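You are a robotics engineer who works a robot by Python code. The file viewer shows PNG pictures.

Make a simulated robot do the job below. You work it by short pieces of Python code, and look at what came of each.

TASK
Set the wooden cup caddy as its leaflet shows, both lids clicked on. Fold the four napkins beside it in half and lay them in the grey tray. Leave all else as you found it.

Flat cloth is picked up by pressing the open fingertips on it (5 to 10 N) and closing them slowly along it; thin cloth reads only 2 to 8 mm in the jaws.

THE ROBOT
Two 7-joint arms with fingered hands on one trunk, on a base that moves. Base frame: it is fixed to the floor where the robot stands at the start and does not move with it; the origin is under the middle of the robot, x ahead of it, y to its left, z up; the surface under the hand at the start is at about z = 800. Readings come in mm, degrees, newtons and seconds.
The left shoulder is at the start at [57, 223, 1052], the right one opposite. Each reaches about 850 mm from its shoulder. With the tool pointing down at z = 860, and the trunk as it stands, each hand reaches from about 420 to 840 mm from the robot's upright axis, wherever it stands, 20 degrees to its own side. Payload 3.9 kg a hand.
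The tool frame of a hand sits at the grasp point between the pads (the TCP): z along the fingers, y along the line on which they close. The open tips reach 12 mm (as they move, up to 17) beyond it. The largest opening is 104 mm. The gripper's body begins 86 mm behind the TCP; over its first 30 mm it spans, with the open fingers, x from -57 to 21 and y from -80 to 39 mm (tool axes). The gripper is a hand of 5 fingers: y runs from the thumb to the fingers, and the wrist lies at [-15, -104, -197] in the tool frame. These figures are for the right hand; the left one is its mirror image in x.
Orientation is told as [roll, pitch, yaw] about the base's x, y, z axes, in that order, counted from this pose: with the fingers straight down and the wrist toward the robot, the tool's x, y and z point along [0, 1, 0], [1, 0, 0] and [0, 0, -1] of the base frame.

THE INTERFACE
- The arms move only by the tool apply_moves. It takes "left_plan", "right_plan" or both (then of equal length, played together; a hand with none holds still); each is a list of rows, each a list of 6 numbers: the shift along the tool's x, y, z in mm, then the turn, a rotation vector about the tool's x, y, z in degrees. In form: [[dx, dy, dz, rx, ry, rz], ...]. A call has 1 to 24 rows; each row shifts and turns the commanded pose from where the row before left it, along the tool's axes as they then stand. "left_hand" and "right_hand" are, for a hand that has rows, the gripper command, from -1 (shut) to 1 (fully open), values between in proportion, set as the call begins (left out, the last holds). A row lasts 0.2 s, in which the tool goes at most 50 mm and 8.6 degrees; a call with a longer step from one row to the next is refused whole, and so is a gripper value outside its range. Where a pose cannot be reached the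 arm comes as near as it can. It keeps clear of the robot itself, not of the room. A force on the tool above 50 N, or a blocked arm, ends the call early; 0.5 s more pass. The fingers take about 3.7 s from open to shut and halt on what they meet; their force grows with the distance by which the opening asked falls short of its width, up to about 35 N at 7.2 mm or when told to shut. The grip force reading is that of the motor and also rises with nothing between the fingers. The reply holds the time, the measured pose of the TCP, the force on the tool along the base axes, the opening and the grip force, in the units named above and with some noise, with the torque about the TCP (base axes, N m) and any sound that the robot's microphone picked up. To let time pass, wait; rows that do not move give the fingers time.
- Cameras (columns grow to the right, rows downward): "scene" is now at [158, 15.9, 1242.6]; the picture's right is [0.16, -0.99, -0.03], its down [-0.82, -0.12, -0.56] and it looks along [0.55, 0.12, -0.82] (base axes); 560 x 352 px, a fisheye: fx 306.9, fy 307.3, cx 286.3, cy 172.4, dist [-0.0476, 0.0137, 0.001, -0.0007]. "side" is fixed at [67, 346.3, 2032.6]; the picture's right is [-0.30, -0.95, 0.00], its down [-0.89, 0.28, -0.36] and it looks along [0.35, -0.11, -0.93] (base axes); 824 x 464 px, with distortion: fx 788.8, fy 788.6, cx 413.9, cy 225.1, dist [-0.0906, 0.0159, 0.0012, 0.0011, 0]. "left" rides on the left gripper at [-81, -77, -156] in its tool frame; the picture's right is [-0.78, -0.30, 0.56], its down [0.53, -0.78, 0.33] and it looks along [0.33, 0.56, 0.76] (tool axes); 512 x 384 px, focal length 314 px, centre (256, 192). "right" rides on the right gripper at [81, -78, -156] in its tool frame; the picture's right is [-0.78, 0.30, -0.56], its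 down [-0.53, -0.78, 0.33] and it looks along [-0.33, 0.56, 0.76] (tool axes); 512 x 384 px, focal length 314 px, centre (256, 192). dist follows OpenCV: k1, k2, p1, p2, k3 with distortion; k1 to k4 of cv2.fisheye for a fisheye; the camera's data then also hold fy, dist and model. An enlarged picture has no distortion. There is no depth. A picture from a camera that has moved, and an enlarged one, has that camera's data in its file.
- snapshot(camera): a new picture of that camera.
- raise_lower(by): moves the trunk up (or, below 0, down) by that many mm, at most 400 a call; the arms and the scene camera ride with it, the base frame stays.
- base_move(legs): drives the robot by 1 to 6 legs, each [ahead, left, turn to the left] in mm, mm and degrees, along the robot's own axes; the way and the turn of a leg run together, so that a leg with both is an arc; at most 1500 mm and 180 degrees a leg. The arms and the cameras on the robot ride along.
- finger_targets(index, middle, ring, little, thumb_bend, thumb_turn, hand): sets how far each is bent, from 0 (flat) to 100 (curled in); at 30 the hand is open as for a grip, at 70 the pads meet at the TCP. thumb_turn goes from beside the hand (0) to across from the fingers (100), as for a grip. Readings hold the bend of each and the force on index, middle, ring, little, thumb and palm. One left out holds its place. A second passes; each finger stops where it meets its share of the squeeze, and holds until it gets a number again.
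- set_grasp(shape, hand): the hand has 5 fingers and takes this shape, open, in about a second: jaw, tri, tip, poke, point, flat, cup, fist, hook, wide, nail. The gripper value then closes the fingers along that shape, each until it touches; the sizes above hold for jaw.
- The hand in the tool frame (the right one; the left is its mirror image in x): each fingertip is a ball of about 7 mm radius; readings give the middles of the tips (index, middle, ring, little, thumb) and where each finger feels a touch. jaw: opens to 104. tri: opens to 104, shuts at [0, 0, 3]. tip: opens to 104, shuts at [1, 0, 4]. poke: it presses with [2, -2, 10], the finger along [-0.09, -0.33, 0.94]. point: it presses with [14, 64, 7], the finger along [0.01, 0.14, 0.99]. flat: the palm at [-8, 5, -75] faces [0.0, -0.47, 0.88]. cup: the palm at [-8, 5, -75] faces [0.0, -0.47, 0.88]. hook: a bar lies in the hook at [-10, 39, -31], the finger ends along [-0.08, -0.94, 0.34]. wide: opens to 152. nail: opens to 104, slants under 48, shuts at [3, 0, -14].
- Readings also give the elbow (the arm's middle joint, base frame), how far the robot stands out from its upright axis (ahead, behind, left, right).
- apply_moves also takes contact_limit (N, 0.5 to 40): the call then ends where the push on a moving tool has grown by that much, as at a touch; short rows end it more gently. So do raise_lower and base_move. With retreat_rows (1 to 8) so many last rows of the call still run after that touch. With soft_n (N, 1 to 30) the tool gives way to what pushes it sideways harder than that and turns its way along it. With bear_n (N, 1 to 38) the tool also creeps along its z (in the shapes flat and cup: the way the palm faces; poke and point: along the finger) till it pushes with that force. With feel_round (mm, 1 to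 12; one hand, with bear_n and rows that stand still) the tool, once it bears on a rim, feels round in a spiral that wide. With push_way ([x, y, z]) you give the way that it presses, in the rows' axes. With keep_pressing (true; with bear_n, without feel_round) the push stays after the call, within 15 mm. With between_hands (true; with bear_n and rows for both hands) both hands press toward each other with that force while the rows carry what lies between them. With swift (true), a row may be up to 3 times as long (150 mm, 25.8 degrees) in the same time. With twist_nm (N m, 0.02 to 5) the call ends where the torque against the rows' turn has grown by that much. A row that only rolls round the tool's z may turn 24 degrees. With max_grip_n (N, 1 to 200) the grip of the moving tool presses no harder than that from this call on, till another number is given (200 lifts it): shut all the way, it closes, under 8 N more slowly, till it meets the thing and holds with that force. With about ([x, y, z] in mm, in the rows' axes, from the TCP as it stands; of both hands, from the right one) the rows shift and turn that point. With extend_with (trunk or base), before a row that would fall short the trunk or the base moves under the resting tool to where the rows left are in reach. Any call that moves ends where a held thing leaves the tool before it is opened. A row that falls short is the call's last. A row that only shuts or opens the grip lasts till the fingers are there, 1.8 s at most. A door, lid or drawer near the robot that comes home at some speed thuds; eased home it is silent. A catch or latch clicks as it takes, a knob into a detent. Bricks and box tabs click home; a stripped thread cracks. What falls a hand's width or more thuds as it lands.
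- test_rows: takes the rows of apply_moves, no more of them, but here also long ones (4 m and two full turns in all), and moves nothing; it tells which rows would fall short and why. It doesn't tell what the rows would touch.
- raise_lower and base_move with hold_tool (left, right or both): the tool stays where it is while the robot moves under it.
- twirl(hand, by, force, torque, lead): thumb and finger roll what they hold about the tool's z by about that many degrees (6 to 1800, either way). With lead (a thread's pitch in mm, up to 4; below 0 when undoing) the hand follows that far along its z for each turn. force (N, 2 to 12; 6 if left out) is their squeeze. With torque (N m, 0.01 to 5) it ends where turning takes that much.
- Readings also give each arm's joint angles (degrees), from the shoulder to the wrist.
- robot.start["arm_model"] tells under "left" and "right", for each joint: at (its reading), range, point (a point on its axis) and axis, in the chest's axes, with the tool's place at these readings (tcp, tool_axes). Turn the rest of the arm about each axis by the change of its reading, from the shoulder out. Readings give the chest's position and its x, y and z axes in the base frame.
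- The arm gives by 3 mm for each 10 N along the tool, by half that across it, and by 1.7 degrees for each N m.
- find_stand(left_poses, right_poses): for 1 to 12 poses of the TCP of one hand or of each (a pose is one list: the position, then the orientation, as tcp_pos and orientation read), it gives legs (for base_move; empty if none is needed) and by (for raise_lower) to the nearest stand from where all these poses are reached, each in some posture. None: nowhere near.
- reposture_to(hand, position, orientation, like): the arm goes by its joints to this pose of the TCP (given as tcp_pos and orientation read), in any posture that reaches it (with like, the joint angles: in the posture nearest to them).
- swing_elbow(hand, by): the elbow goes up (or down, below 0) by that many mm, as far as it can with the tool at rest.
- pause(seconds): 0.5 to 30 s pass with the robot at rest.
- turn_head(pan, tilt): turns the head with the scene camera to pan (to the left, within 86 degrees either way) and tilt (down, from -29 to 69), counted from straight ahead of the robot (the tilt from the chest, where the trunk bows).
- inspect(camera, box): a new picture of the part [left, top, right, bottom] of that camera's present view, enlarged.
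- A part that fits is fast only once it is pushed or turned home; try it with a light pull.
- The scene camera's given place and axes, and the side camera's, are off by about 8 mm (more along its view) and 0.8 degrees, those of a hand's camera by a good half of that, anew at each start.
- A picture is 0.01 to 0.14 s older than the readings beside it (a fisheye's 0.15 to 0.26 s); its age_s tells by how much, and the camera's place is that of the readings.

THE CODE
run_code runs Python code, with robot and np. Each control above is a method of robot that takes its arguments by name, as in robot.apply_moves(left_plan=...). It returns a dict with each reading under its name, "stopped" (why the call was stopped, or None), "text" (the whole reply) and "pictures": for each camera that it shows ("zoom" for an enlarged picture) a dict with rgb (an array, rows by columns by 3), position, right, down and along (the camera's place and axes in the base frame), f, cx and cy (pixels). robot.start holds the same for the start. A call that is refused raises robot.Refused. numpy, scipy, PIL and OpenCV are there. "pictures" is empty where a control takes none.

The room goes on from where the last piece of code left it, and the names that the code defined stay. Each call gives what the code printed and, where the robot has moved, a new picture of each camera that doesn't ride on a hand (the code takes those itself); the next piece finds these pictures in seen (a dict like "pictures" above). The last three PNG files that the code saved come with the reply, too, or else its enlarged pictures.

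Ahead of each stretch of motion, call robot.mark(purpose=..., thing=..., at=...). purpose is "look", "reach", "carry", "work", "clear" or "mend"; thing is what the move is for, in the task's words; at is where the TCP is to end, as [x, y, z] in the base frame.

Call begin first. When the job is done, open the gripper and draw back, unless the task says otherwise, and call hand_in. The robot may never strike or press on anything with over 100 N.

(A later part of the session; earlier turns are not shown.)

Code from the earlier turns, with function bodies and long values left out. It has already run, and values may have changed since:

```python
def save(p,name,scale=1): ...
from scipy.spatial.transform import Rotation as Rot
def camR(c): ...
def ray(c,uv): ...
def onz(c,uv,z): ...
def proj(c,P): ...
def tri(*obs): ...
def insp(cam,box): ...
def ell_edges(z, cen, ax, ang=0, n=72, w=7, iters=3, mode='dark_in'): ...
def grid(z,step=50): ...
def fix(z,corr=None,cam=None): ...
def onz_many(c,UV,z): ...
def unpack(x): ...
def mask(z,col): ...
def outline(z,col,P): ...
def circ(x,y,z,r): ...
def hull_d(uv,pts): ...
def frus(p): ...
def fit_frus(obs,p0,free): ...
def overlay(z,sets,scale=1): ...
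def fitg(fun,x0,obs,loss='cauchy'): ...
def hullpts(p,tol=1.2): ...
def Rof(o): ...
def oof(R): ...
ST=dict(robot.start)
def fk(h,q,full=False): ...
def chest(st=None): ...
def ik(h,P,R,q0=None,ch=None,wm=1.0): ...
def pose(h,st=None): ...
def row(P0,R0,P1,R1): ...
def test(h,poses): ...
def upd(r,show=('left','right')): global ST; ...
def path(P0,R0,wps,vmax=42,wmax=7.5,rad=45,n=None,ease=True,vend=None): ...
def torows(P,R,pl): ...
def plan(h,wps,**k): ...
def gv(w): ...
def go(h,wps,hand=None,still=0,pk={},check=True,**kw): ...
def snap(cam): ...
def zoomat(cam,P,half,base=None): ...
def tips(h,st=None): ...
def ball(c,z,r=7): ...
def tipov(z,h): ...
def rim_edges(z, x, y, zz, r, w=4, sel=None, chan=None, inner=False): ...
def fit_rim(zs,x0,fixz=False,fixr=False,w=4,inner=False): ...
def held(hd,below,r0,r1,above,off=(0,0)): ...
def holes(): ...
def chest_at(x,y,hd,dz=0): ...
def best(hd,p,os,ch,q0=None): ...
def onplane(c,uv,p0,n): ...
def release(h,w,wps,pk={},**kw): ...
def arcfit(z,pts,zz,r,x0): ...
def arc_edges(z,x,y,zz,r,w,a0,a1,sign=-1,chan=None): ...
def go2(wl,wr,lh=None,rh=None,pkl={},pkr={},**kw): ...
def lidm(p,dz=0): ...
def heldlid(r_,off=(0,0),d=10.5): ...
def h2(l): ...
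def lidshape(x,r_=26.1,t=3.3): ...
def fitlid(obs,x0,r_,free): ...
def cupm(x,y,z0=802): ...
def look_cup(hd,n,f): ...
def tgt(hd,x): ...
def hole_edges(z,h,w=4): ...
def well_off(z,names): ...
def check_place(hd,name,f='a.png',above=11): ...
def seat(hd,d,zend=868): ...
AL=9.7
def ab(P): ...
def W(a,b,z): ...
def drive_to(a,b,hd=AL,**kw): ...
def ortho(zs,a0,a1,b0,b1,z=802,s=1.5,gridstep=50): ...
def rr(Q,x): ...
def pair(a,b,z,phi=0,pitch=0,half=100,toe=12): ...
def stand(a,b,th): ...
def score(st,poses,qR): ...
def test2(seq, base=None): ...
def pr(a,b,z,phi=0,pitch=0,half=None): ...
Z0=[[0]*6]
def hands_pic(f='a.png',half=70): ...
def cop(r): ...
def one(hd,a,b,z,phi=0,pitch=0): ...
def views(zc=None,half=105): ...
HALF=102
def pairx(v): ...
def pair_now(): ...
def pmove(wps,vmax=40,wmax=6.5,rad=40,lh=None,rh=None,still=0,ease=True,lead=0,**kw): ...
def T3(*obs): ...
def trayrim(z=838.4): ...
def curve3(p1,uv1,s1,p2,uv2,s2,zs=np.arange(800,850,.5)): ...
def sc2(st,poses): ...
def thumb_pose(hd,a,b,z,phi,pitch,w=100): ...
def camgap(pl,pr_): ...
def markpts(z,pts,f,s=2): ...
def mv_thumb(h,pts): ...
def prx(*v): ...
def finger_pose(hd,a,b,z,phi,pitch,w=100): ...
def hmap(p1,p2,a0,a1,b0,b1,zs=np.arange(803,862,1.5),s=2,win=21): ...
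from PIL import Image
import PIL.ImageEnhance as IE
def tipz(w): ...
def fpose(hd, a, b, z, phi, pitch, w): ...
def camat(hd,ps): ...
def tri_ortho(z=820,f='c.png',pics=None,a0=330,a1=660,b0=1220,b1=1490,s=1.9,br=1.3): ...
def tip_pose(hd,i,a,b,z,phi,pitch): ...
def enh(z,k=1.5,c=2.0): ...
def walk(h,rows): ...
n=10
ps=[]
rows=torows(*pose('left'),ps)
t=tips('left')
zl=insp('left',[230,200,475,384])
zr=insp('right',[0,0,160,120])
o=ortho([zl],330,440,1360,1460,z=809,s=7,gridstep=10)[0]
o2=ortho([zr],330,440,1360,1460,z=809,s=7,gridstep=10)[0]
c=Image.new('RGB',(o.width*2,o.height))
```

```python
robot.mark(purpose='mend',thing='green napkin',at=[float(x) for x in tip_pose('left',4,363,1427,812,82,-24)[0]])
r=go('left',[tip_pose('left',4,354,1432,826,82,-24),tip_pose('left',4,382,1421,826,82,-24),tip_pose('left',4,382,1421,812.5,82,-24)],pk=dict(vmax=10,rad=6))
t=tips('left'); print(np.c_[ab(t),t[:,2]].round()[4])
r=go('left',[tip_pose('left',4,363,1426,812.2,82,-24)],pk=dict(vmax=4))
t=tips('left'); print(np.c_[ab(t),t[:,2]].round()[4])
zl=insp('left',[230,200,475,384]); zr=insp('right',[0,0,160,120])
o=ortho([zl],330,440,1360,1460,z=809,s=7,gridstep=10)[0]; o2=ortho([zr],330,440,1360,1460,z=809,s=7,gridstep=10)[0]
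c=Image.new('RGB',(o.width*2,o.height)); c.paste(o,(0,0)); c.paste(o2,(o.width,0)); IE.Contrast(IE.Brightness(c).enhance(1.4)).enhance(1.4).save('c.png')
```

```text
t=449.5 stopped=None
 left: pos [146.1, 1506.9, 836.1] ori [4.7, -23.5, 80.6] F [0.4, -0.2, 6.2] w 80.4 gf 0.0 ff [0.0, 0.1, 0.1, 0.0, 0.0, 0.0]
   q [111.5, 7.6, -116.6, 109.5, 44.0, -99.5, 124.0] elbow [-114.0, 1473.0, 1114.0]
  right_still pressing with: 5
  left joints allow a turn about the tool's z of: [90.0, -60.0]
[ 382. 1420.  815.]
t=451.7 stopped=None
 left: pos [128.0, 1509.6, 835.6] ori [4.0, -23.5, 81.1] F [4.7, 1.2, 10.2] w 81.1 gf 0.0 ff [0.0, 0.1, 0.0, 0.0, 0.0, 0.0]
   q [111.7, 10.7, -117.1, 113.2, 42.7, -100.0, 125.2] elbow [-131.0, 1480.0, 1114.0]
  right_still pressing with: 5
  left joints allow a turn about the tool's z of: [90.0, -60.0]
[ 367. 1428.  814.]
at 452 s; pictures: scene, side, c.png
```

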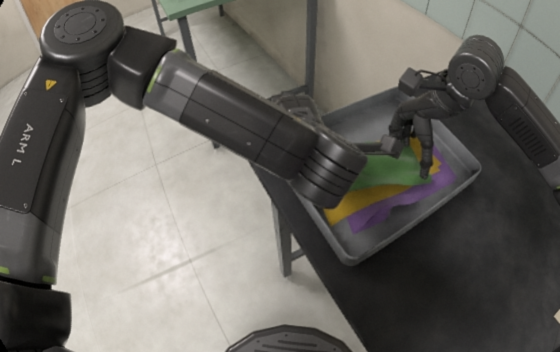

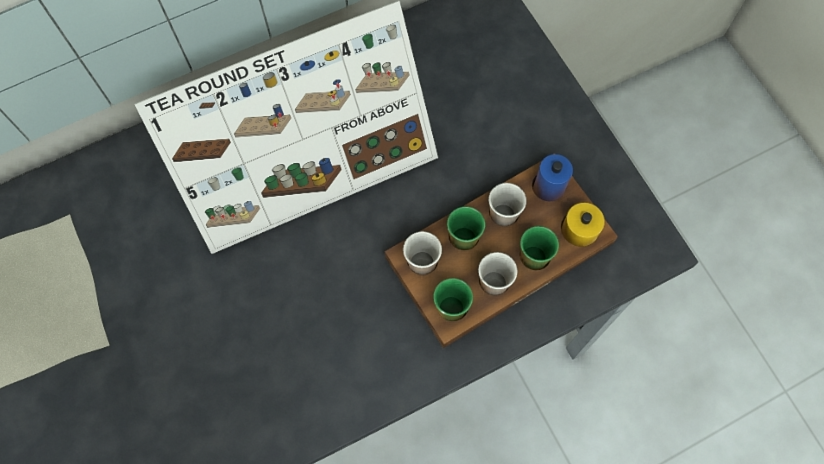

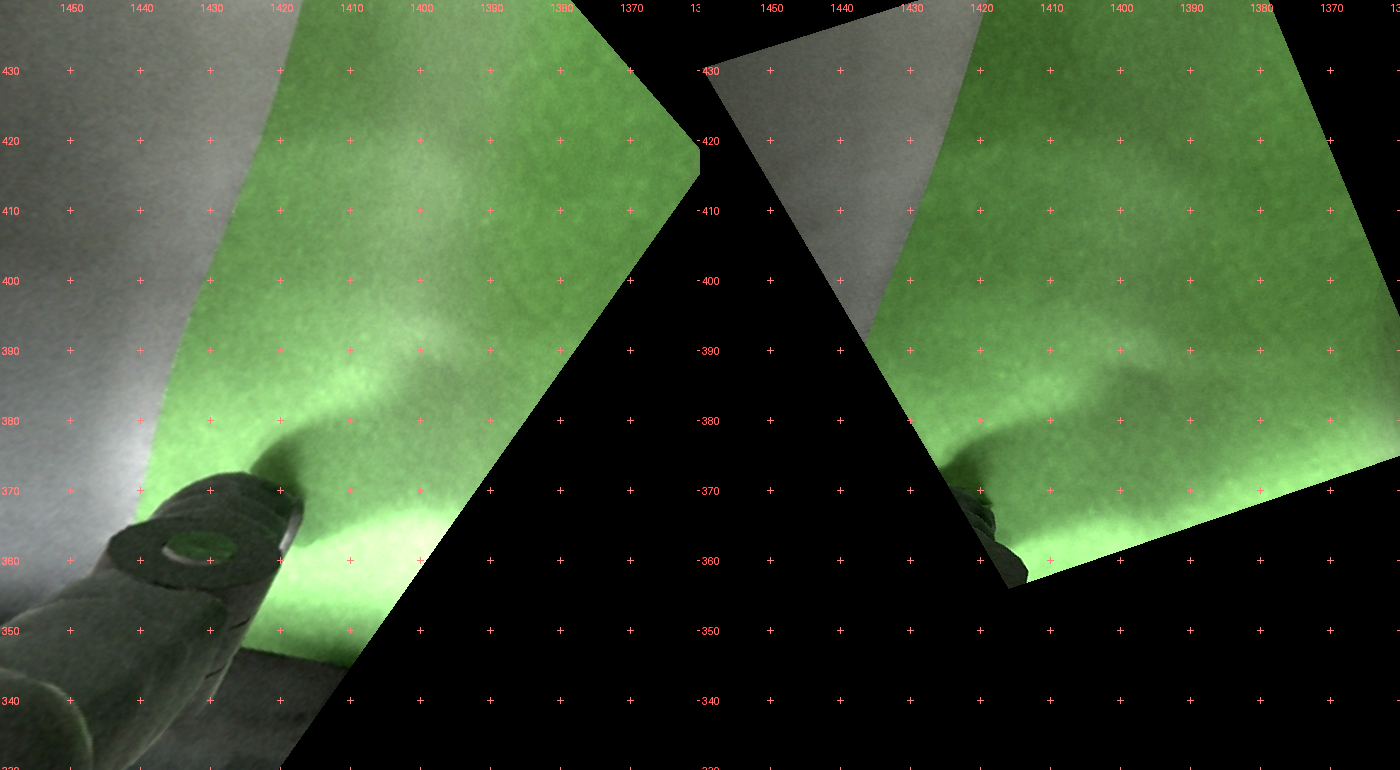

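```python
pp=pr(470,1425,945,48,0,104)
Pl,Rl=pose('left'); Pr,Rr=pose('right')
robot.mark(purpose='clear',thing='green napkin',at=[float(x) for x in pp['left'][0]])
r=go2([(Pl+[0,0,45],Rl),pp['left']],[(Pr+[0,0,45],Rr),pp['right']],pkl=dict(vmax=30,rad=25),pkr=dict(vmax=30,rad=25))
L,R_,Z=views(W(470,1350,820),75); tri_ortho(815)
```

```text
t=454.4 stopped=None
 left: pos [133.3, 1539.0, 940.9] ori [0.4, -0.5, 47.4] F [0.6, 0.6, -0.2] w 78.7 gf 0.0 ff [0.0, 0.0, 0.1, 0.1, 0.0, 0.0]
   q [123.0, 31.3, -104.0, 104.3, 75.5, -64.3, 63.6] elbow [-252.0, 1485.0, 1164.0]
 right: pos [310.9, 1429.3, 942.6] ori [-0.3, 0.6, 67.7] F [-0.5, 0.1, -0.3] w 80.6 gf 0.0 ff [0.0, 0.1, 0.0, 0.0, 0.0, 0.0]
   q [90.0, 40.8, -60.9, 112.0, 58.9, -95.6, 56.0] elbow [455.0, 1110.0, 1020.0]
  left joints allow a turn about the tool's z of: [140.0, -140.0]
  right joints allow a turn about the tool's z of: [140.0, -190.0]
at 454 s; pictures: scene, side, b.png, a.png, c.png
```

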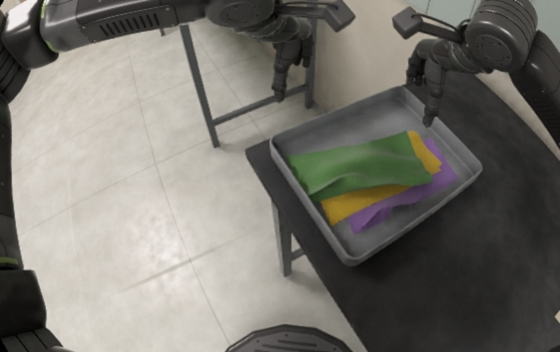

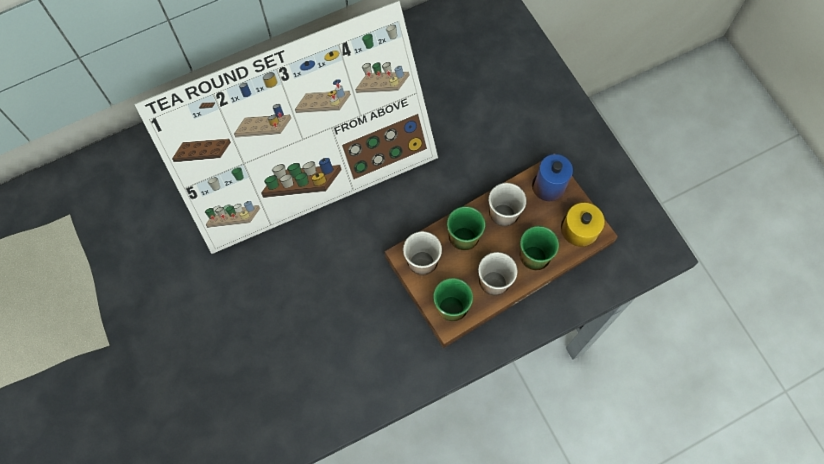

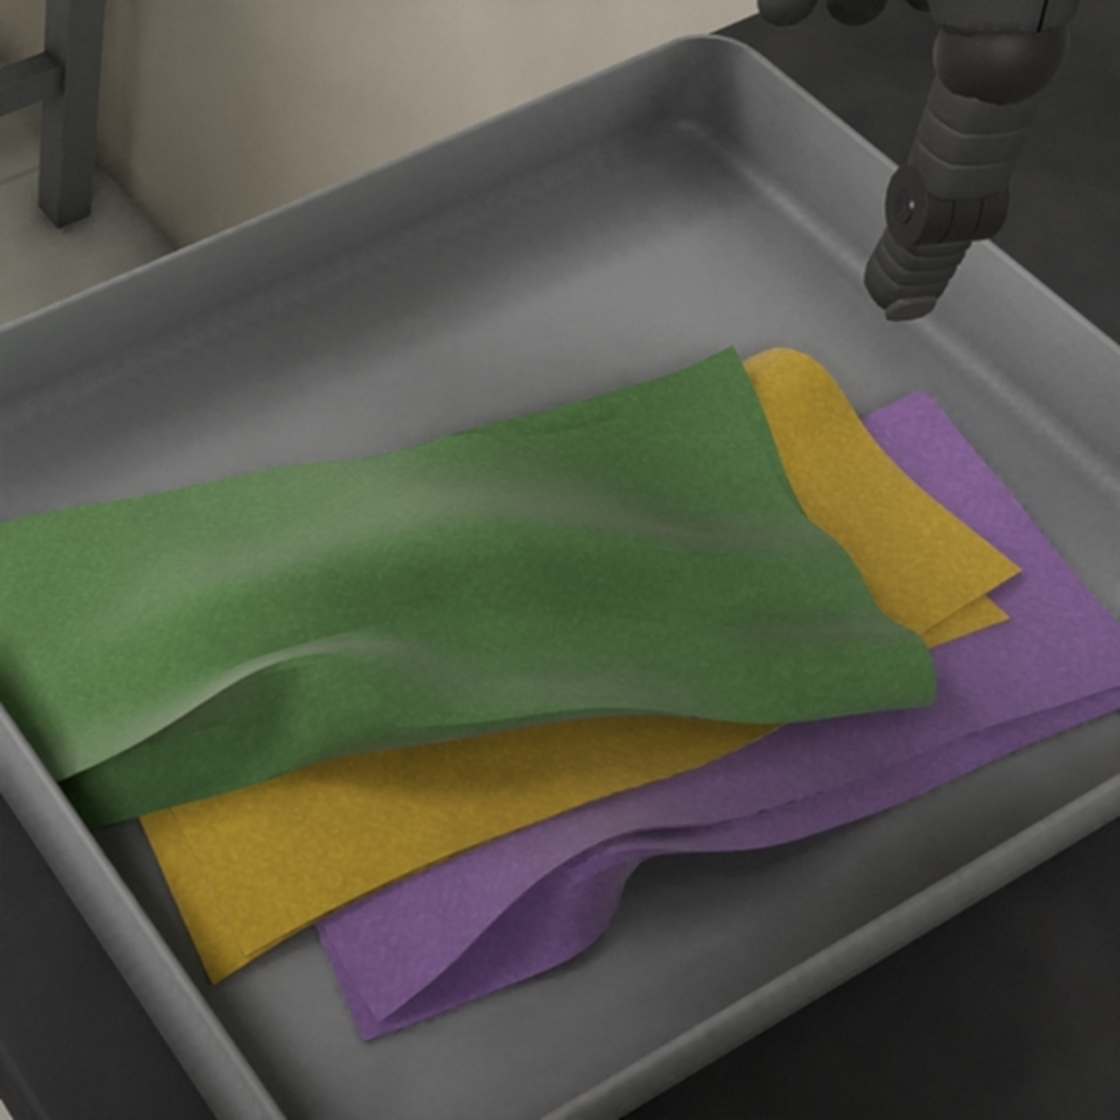

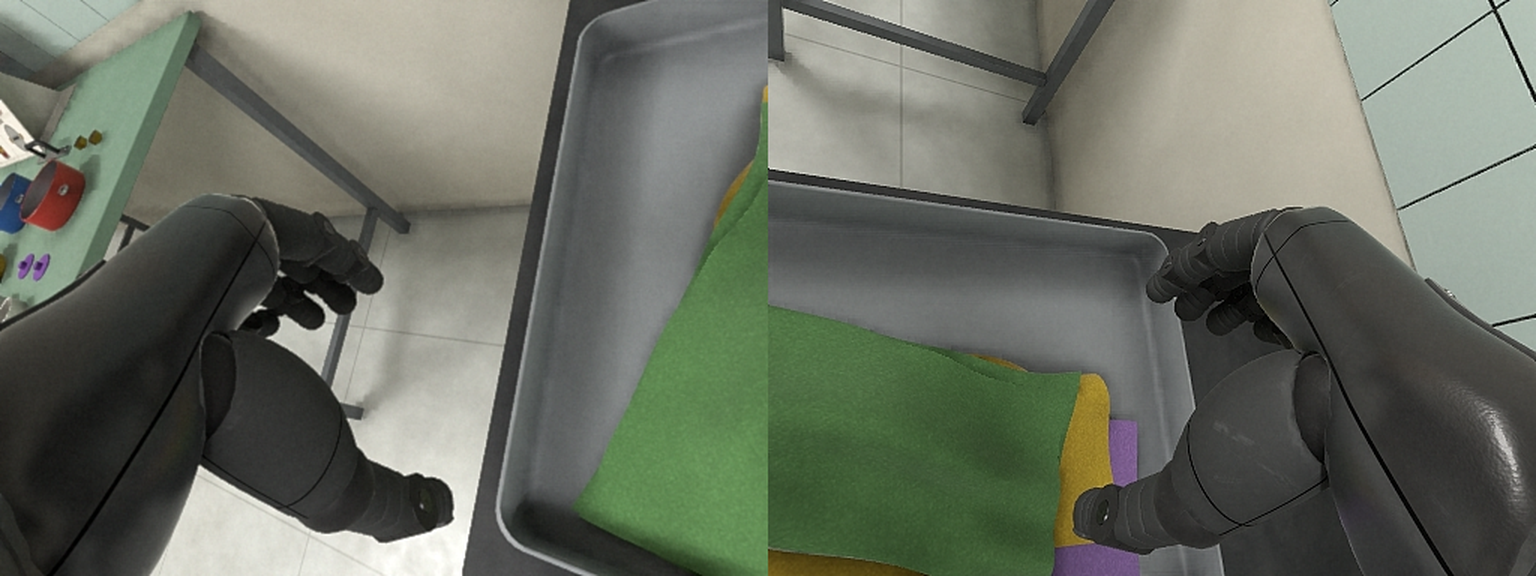

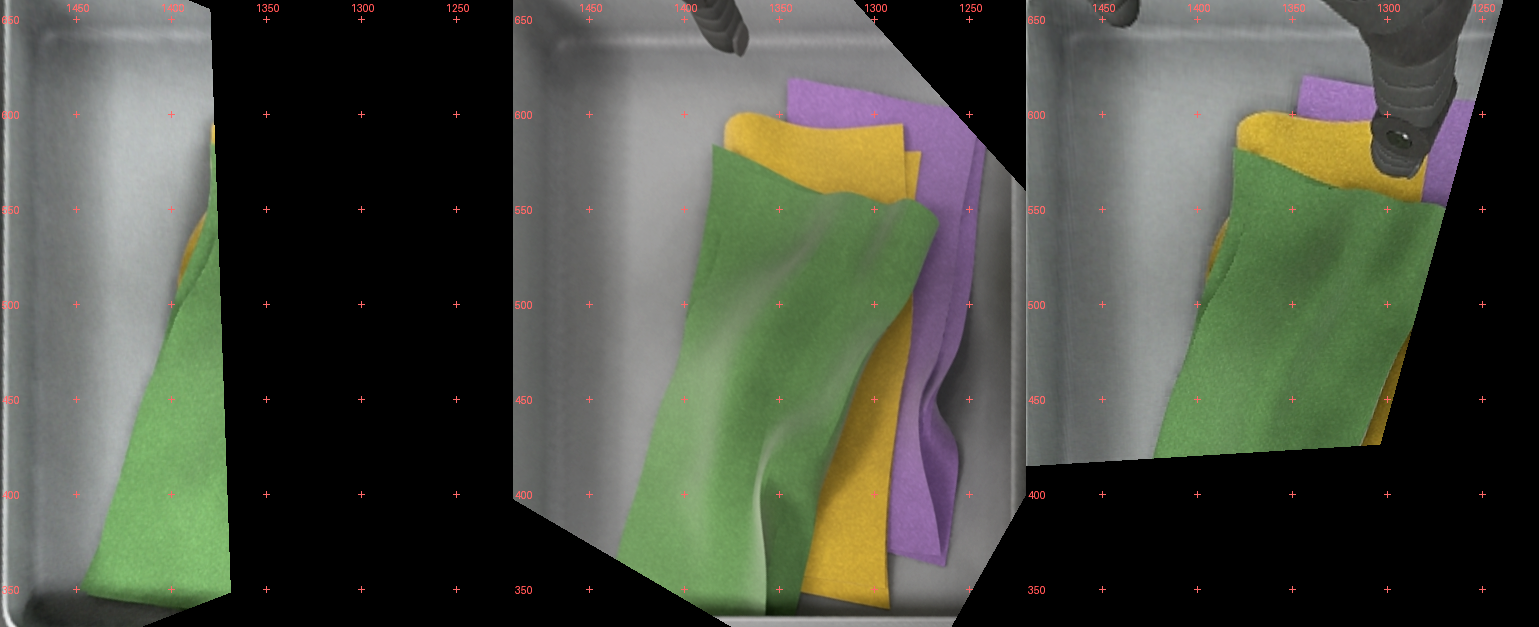

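```python
robot.mark(purpose='reach',thing='beige napkin',at=[float(x) for x in W(640,760,943)])
r=drive_to(100,715,AL+6)
print(pair_now())
s=snap('scene'); Z=zoomat('scene',W(731,759,803),95,s); save(Z,'b.png',2)
sd=snap('side')
L=snap('left'); R_=snap('right')
tri_ortho(803,pics=[L,Z,R_],a0=560,a1=900,b0=590,b1=930,s=1.5)
```

```text
t=457.4 stopped=None
 left: pos [492.6, 908.9, 940.8] ori [0.5, -0.4, -1.1] F [0.5, 0.0, -0.2] w 78.7 gf 0.0 ff [0.1, 0.0, 0.0, 0.0, 0.0, 0.0]
   q [122.9, 31.2, -104.0, 104.2, 75.7, -64.4, 63.4] elbow [197.0, 1161.0, 1164.0]
 right: pos [527.3, 702.1, 942.2] ori [-0.2, 0.6, 19.2] F [-0.1, 0.6, 0.0] w 80.6 gf 0.2 ff [0.0, 0.0, 0.0, 0.1, 0.0, 0.0]
   q [89.9, 40.9, -60.8, 112.1, 58.9, -95.6, 56.1] elbow [384.0, 381.9, 1019.0]
base [-23.3, 716.8, 14.3] [ 97.8 710.5]
[637.5 708.1 940.8  -0.7   0.  104.8   1.4   1.7]
at 457 s; pictures: scene, side, b.png, c.png
```

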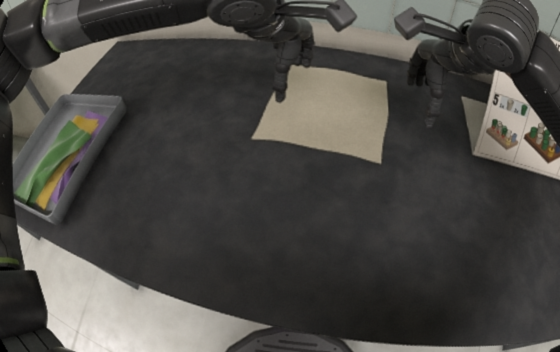

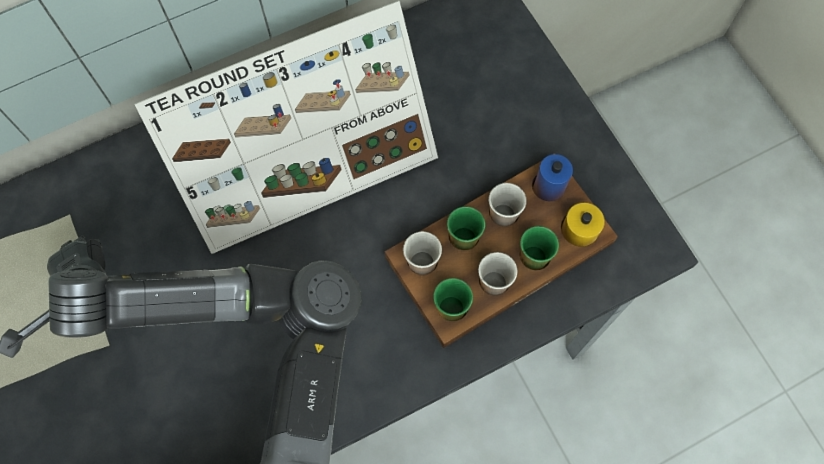

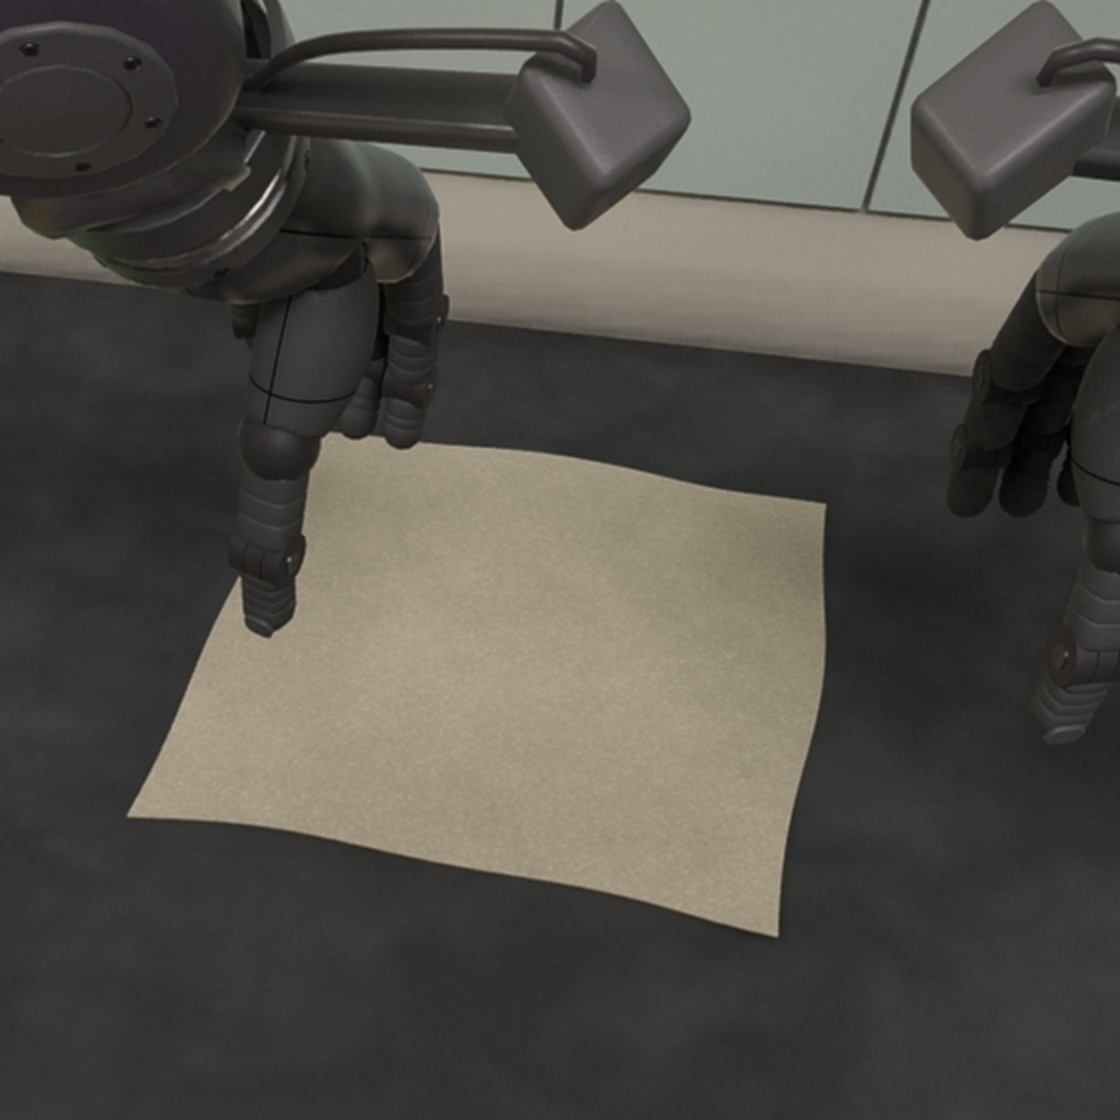

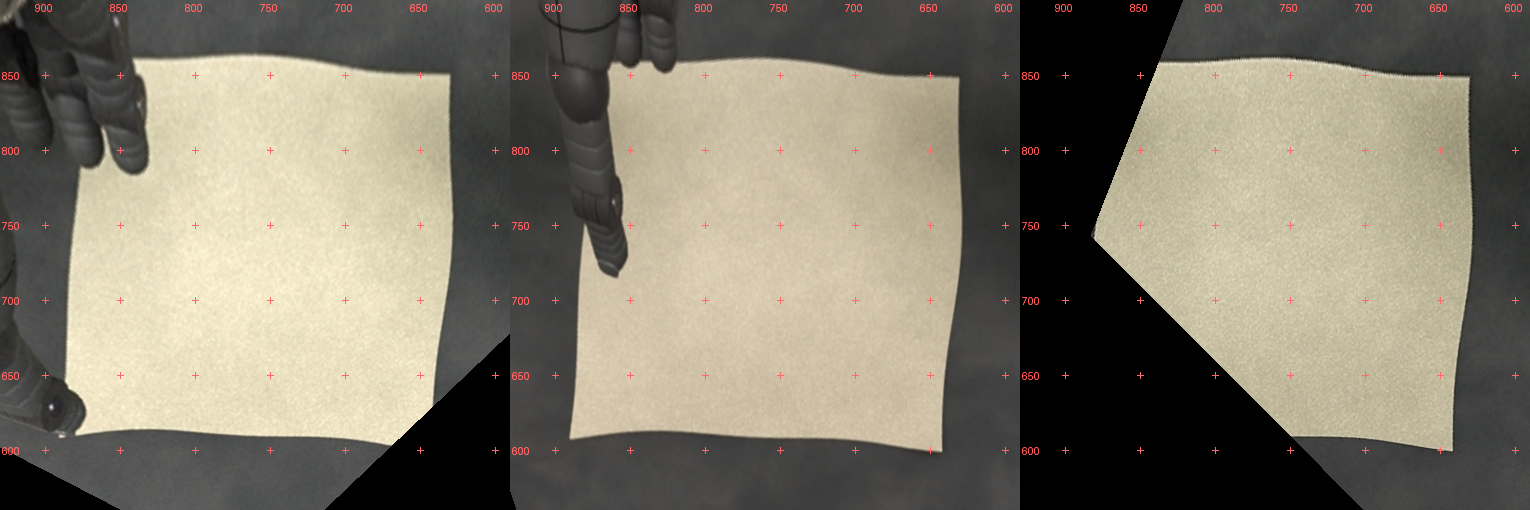

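```python
print(ST['left_fingertips'],ST['right_fingertips'])
TOE=0; ROLL=3
def hrot(hd):
    s=1 if hd=='left' else -1
    return Rot.from_euler('x',-s*ROLL,degrees=True).as_matrix()@Rof([0,0,-s*TOE])
def pairx(v):
    a,b,z,phi,pitch,half,dz,dy=v
    Rz=Rot.from_euler('z',AL+phi,degrees=True).as_matrix(); Rp=Rz@Rot.from_euler('y',pitch,degrees=True).as_matrix(); C=W(a,b,z)
    return {'left':(C+Rz@[0,half,0],Rp@hrot('left')),'right':(C+Rz@[dy,-half,dz],Rp@hrot('right'))}
def pr(a,b,z,phi=0,pitch=0,half=None): return pairx([a,b,z,phi,pitch,half or HALF,0,0])
def pair_now():
    (Pl,Rl),(Pr,Rr)=pose('left'),pose('right')
    e=(Rot.from_matrix(Rl@hrot('left').T).as_euler('ZYX',degrees=True)+Rot.from_matrix(Rr@hrot('right').T).as_euler('ZYX',degrees=True))/2
    Rz=Rot.from_euler('z',e[0],degrees=True).as_matrix(); d=Rz.T@(Pr-Pl); half=-d[1]/2; C=Pl-Rz@[0,half,0]
    return np.array([*ab(C),C[2],e[0]-AL,e[1],half,d[2],d[0]])
pp=pr(735,756,816,-3,-2,101); print(camgap(pp['left'],pp['right']))
for h in pp:
    t=np.array(ST[h+'_fingertips'])@pp[h][1].T+pp[h][0]; print(h,np.c_[ab(t),t[:,2]].round(1).tolist())
print(test2([pr(735,756,880,-3,-2,101),pr(735,756,816,-3,-2,101),pr(775,754,816,-3,-4,101),pr(720,756,1005,-3,0,102)]))
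st=(110,1020,53)
lay=[pr(505,1525,1000,90,0,102),pr(505,1525,945,90,0,102),pr(505,1450,925,90,-5,102),pr(505,1395,880,90,-8,102),pr(505,1340,850,90,-10,102),pr(505,1320,850,90,-10,102)]
print(sc2(st,lay)); print(test2([(p,st) for p in lay]))
```

```text
[[-5.5, 46.8, 3.8], [11.1, 46.9, 3.5], [28.0, 46.6, 1.8], [43.2, 47.2, -13.8], [1.0, -48.4, 3.1]] [[5.9, 47.1, 3.9], [-11.0, 47.3, 4.1], [-26.9, 48.0, -0.1], [-43.2, 48.4, -15.2], [0.2, -47.9, 2.2]]
(array([654., 789., 973.]), array([650., 732., 973.]), np.float64(57.0))
left [[786.8, 848.7, 814.1], [787.8, 865.3, 813.6], [788.4, 882.2, 814.4], [789.3, 898.2, 829.2], [692.1, 860.2, 811.2]]
right [[777.2, 658.8, 814.1], [776.5, 641.9, 813.0], [776.3, 625.8, 816.4], [775.3, 608.8, 830.6], [682.0, 658.0, 812.1]]
every row is in reach
[[24, 28, 22, 20, 15, 12], [35, 38, 41, 48, 39, 35]]
every row is in reach
at 457 s; pictures: scene, side
```

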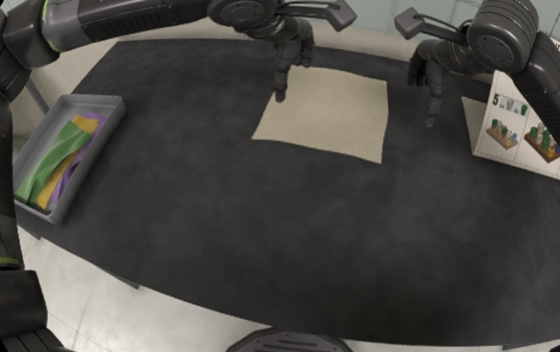

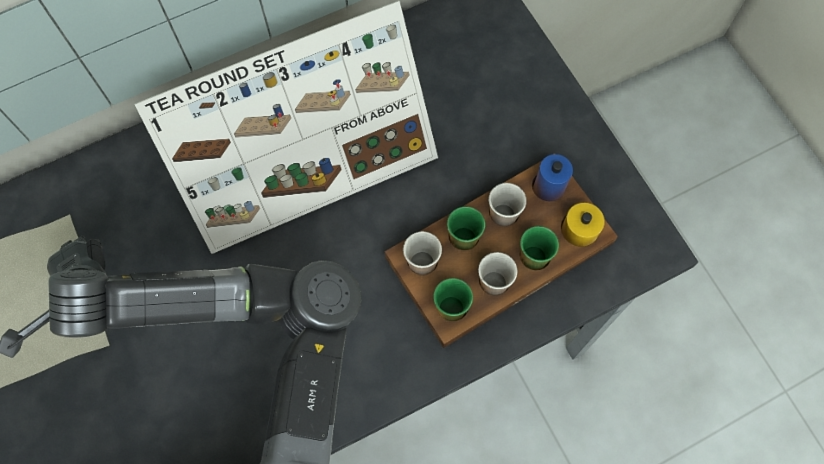

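```python
print(ab(onz(fix(sd),np.array([212,253]),802)))
robot.mark(purpose='reach',thing='beige napkin',at=[float(x) for x in W(735,756,814)])
r=pmove([(728,752,872,-3,-1.5,101,0,0),(735,756,845,-3,-1.5,101,0,0),(735,756,816,-3,-1.5,101,0,0)],vmax=35,rad=25)
r=upd(robot.apply_moves(left_plan=Z0*6,right_plan=Z0*6,bear_n=8))
for h in('left','right'):
    t=tips(h); print(h,np.c_[ab(t),t[:,2]].round(1).tolist(),ST[h+'_touch'])
L,R_,Z=views(W(731,759,803),85); tri_ortho(803,a0=560,a1=900,b0=590,b1=930,s=1.5)
```

```text
[668.8 429.7]
Traceback (most recent call last):
  File "code199", line 3, in <module>
    r=pmove([(728,752,872,-3,-1.5,101,0,0),(735,756,845,-3,-1.5,101,0,0),(735,756,816,-3,-1.5,101,0,0)],vmax=35,rad=25)
  File "code88", line 43, in pmove
    r=upd(robot.apply_moves(**k,**kw)); print('pair',pair_now()); return r
          ~~~~~~~~~~~~~~~~~^^^^^^^^^^
Refused: row 1 steps farther than a row can; nothing moved
at 457 s; pictures: scene, side
```

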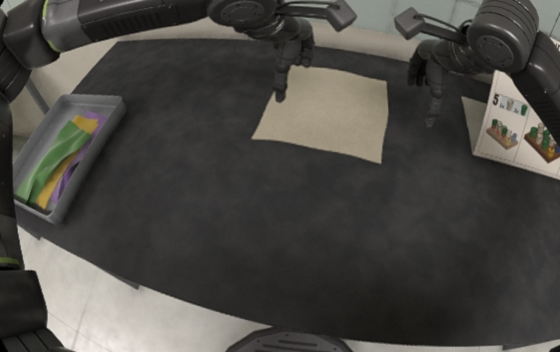

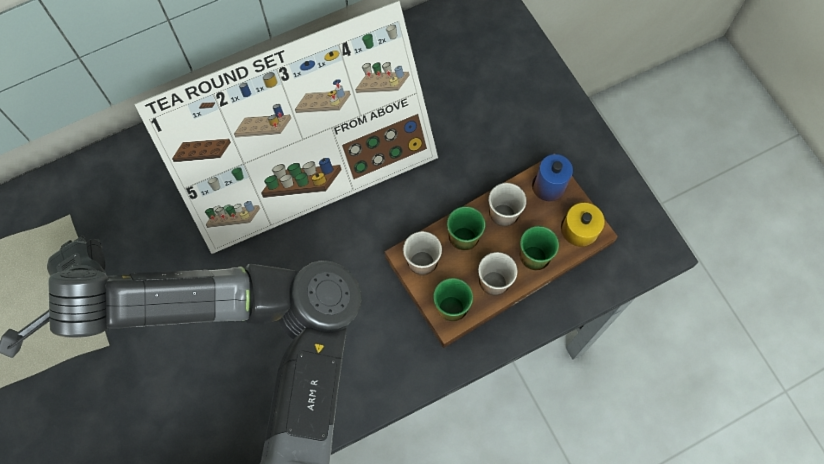

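```python
ws=[pr(728,752,872,-3,-1.5,101),pr(735,756,845,-3,-1.5,101),pr(735,756,816,-3,-1.5,101)]
robot.mark(purpose='reach',thing='beige napkin',at=[float(x) for x in W(735,756,814)])
r=go2([w['left'] for w in ws],[w['right'] for w in ws],pkl=dict(vmax=30,rad=25),pkr=dict(vmax=30,rad=25))
r=upd(robot.apply_moves(left_plan=Z0*6,right_plan=Z0*6,bear_n=8))
print(pair_now())
for h in('left','right'):
    t=tips(h); print(h,np.c_[ab(t),t[:,2]].round(1).tolist(),ST[h+'_touch'])
L,R_,Z=views(W(731,759,803),85); tri_ortho(803,a0=560,a1=900,b0=590,b1=930,s=1.5)
```

```text
t=460.1 stopped=None
 left: pos [585.4, 969.7, 815.8] ori [-3.0, -1.3, 6.5] F [0.4, -0.1, -0.3] w 78.7 gf 0.1 ff [0.0, 0.0, 0.0, 0.1, 0.0, 0.0]
   q [106.9, 27.4, -109.2, 82.7, 66.0, -49.5, 62.1] elbow [230.0, 1150.0, 1085.0]
 right: pos [609.2, 769.4, 815.7] ori [2.9, -1.7, 6.6] F [-0.1, 0.5, 0.0] w 80.6 gf 0.0 ff [0.1, 0.0, 0.0, 0.1, 0.0, 0.0]
   q [80.1, 27.9, -69.9, 91.2, 38.6, -82.0, 66.5] elbow [394.0, 452.0, 961.0]
  left joints allow a turn about the tool's z of: [90.0, -100.0]
  right joints allow a turn about the tool's z of: [100.0, -120.0]
t=461.9 stopped=None
 left: pos [586.3, 968.6, 811.9] ori [-3.0, -1.0, 6.5] F [-0.4, 1.1, 8.4] w 79.7 gf 0.0 ff [0.0, 0.0, 0.0, 0.1, 0.1, 0.0]
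   q [106.1, 26.8, -109.0, 81.5, 66.3, -49.3, 61.4] elbow [233.0, 1147.0, 1082.0]
 right: pos [609.4, 769.7, 812.2] ori [2.9, -1.4, 6.5] F [-0.3, 0.2, 7.5] w 78.7 gf 0.0 ff [0.0, 0.0, 0.1, 0.0, 0.0, 0.1]
   q [79.7, 27.6, -69.9, 90.2, 38.6, -81.5, 66.1] elbow [394.0, 453.0, 959.0]
  left_mean force: [0.66, 0.52, 6.14]
  right_mean force: [0.16, 0.55, 6.19]
  left joints allow a turn about the tool's z of: [90.0, -100.0]
  right joints allow a turn about the tool's z of: [100.0, -120.0]
[735.5 756.  811.9  -3.2  -1.2 100.1   0.3   0.4]
left [[787.6, 847.7, 809.2], [788.6, 864.2, 808.6], [789.2, 881.2, 809.5], [790.5, 897.1, 824.2], [692.7, 860.1, 808.0]] [None, None, None, None, [-4.2, -47.1, 10.7]]
right [[777.8, 659.5, 809.8], [777.1, 642.6, 808.7], [776.8, 626.5, 812.1], [775.9, 609.5, 826.4], [682.0, 659.4, 808.4]] [None, None, None, None, [3.1, -42.5, 11.9]]
at 462 s; pictures: scene, side, b.png, a.png, c.png
```

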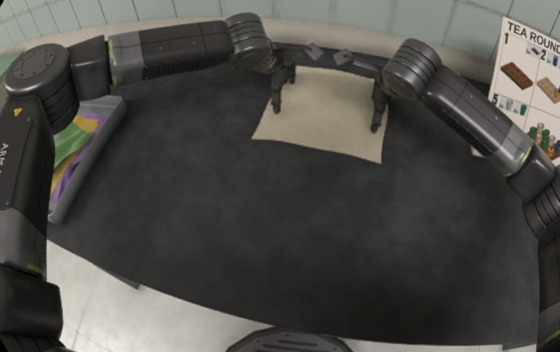

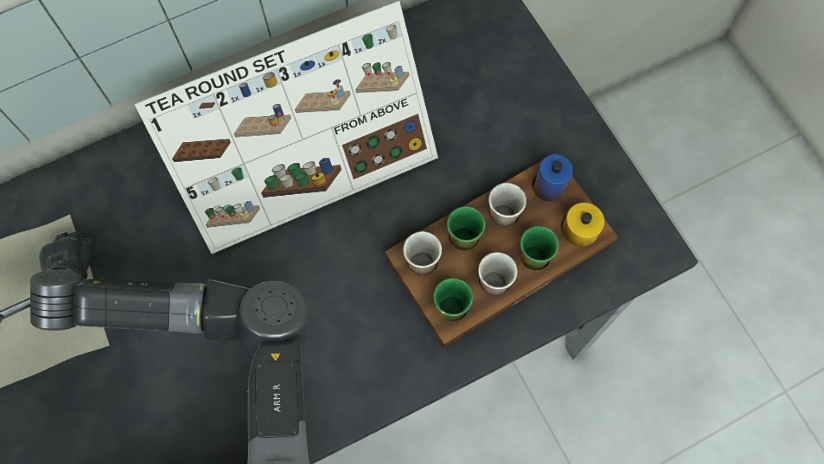

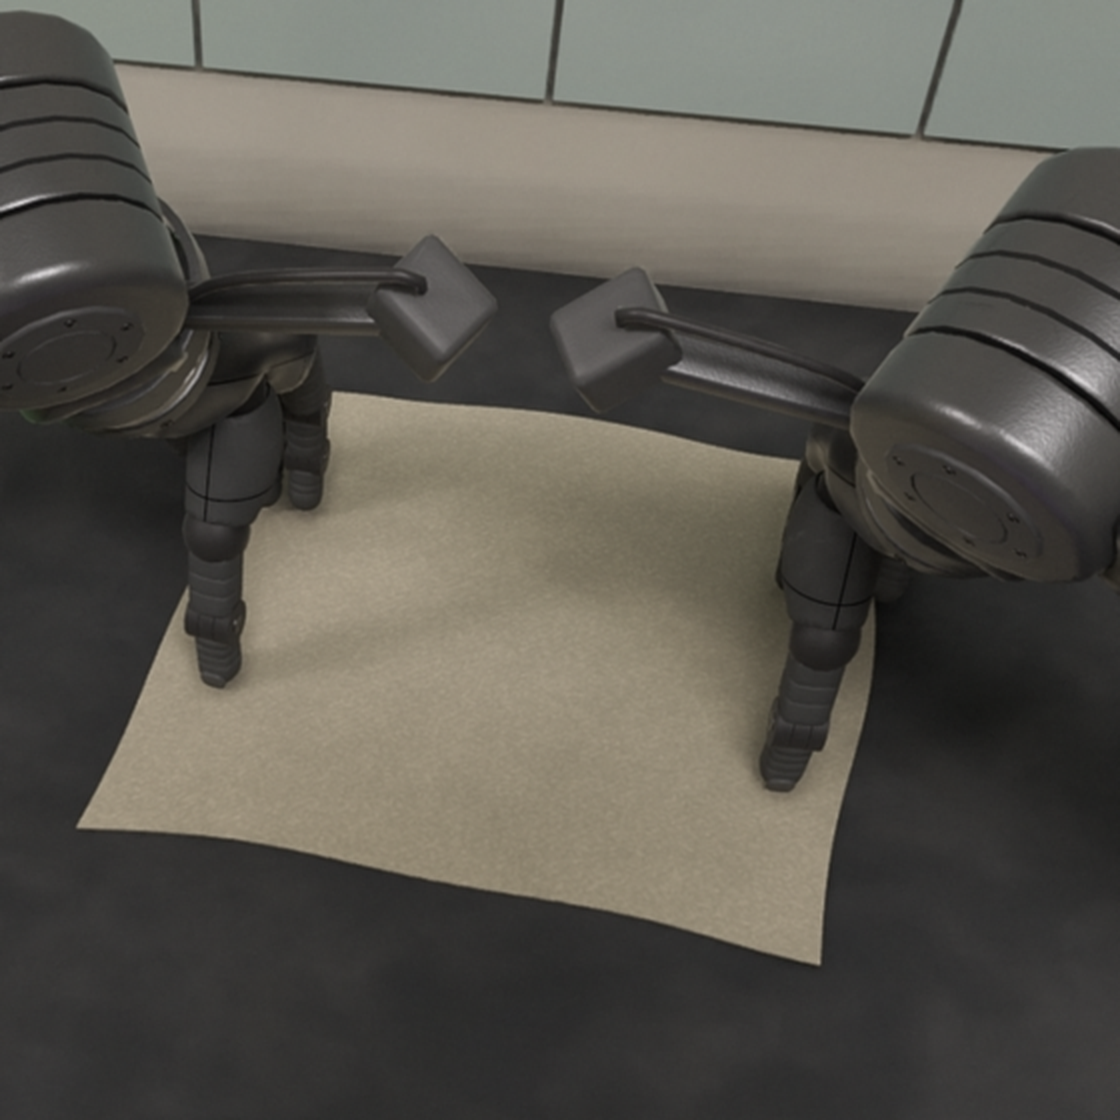

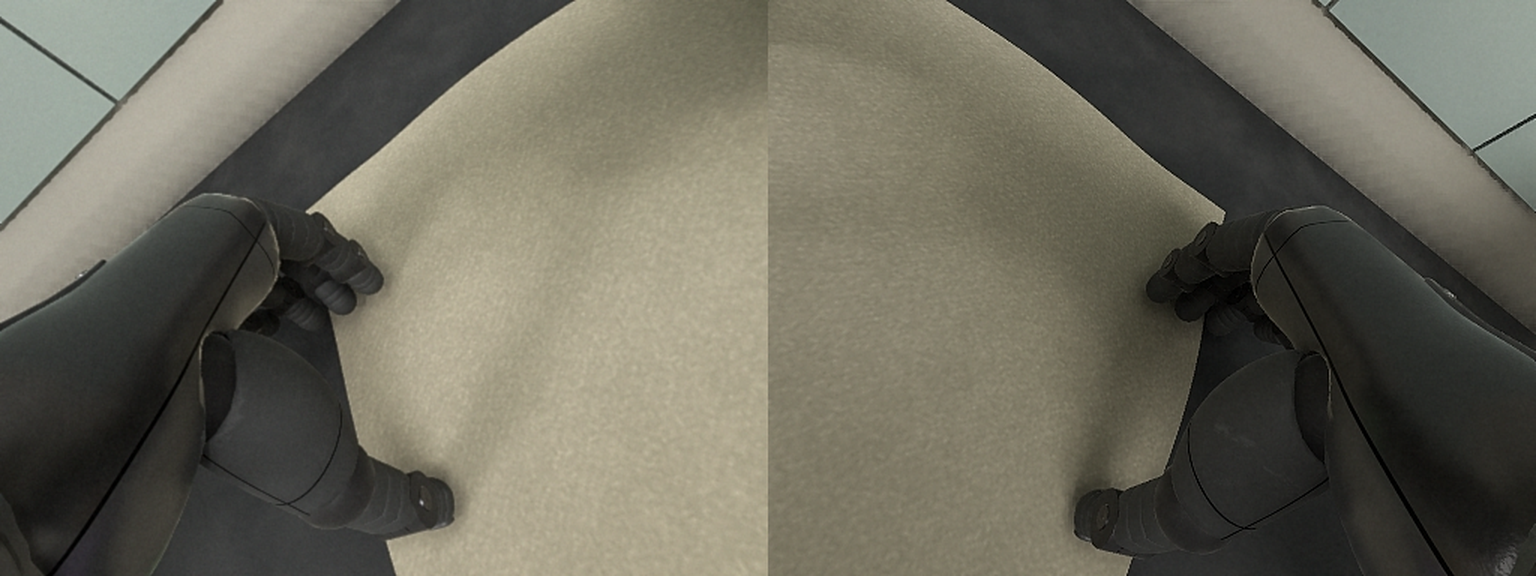

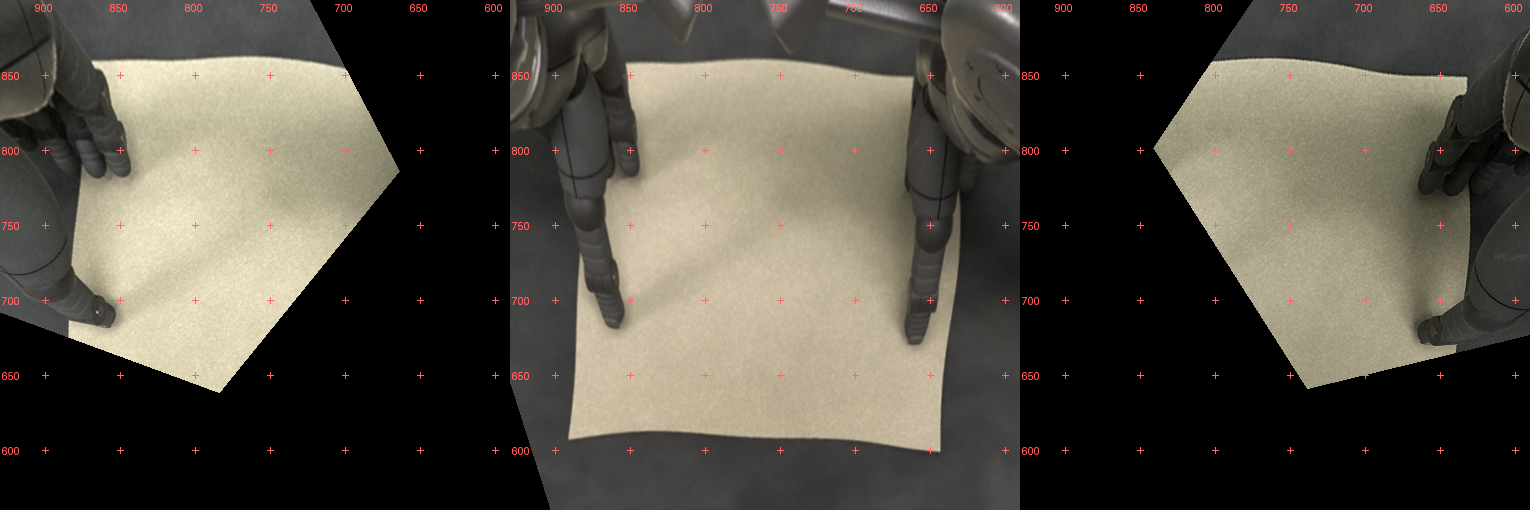

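```python
v0=pair_now(); v0[6:]=0; n=14; ph=np.radians(v0[3])
V=[v0+np.array([38.5*np.cos(ph),38.5*np.sin(ph),-0.5,0,-2.3,0,0,0])*i/n for i in range(n+1)]
PP=[pairx(v) for v in V]
k={h+'_plan':torows(*PP[0][h],[p[h] for p in PP[1:]])+Z0*3 for h in('left','right')}
print(np.round(k['left_plan'][0],2),np.round(k['right_plan'][-4],2))
robot.mark(purpose='work',thing='beige napkin',at=[float(x) for x in W(*V[-1][:3])])
r=upd(robot.apply_moves(**k,left_hand=-1,right_hand=-1,bear_n=8,max_grip_n=15))
print(pair_now())
for h in('left','right'):
    t=tips(h); print(h,np.c_[ab(t),t[:,2]].round(1).tolist())
L,R_,Z=views(W(761,759,803),85); tri_ortho(803,a0=560,a1=900,b0=590,b1=930,s=1.5)
```

```text
[ 0.   2.8  0.1 -0.2 -0.   0. ] [-0.   2.7  0.2 -0.2  0.  -0. ]
t=465.8 stopped=None
 left: pos [621.6, 971.5, 813.2] ori [-2.9, -3.2, 6.7] F [-4.3, -0.5, 8.6] w 42.7 gf 14.6 ff [0.0, 0.0, 0.0, 0.1, 0.3, 0.0]
   q [103.9, 22.7, -107.5, 72.1, 67.3, -46.8, 56.8] elbow [247.0, 1128.0, 1071.0]
 right: pos [643.4, 775.2, 813.9] ori [3.2, -3.1, 6.7] F [-7.0, -0.3, 10.1] w 41.5 gf 15.0 ff [0.0, 0.1, 0.0, 0.0, 0.3, 0.1]
   q [80.6, 25.0, -69.3, 82.1, 37.8, -76.7, 62.2] elbow [397.0, 468.0, 961.0]
  left_mean force: [-0.64, -0.06, 8.27]
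  right_mean force: [-3.44, 0.44, 9.18]
  left joints allow a turn about the tool's z of: [70.0, -80.0]
  right joints allow a turn about the tool's z of: [90.0, -110.0]
[771.2 754.3 813.2  -3.   -3.1  98.8   0.7  -1.3]
left [[772.3, 847.5, 812.2], [777.6, 863.5, 809.8], [778.2, 881.4, 812.1], [779.2, 896.0, 823.3], [721.0, 856.3, 808.1]]
right [[754.0, 660.4, 815.4], [768.3, 644.6, 812.8], [763.0, 629.3, 811.1], [763.9, 613.2, 823.5], [718.5, 657.8, 807.6]]
at 466 s; pictures: scene, side, b.png, a.png, c.png
```

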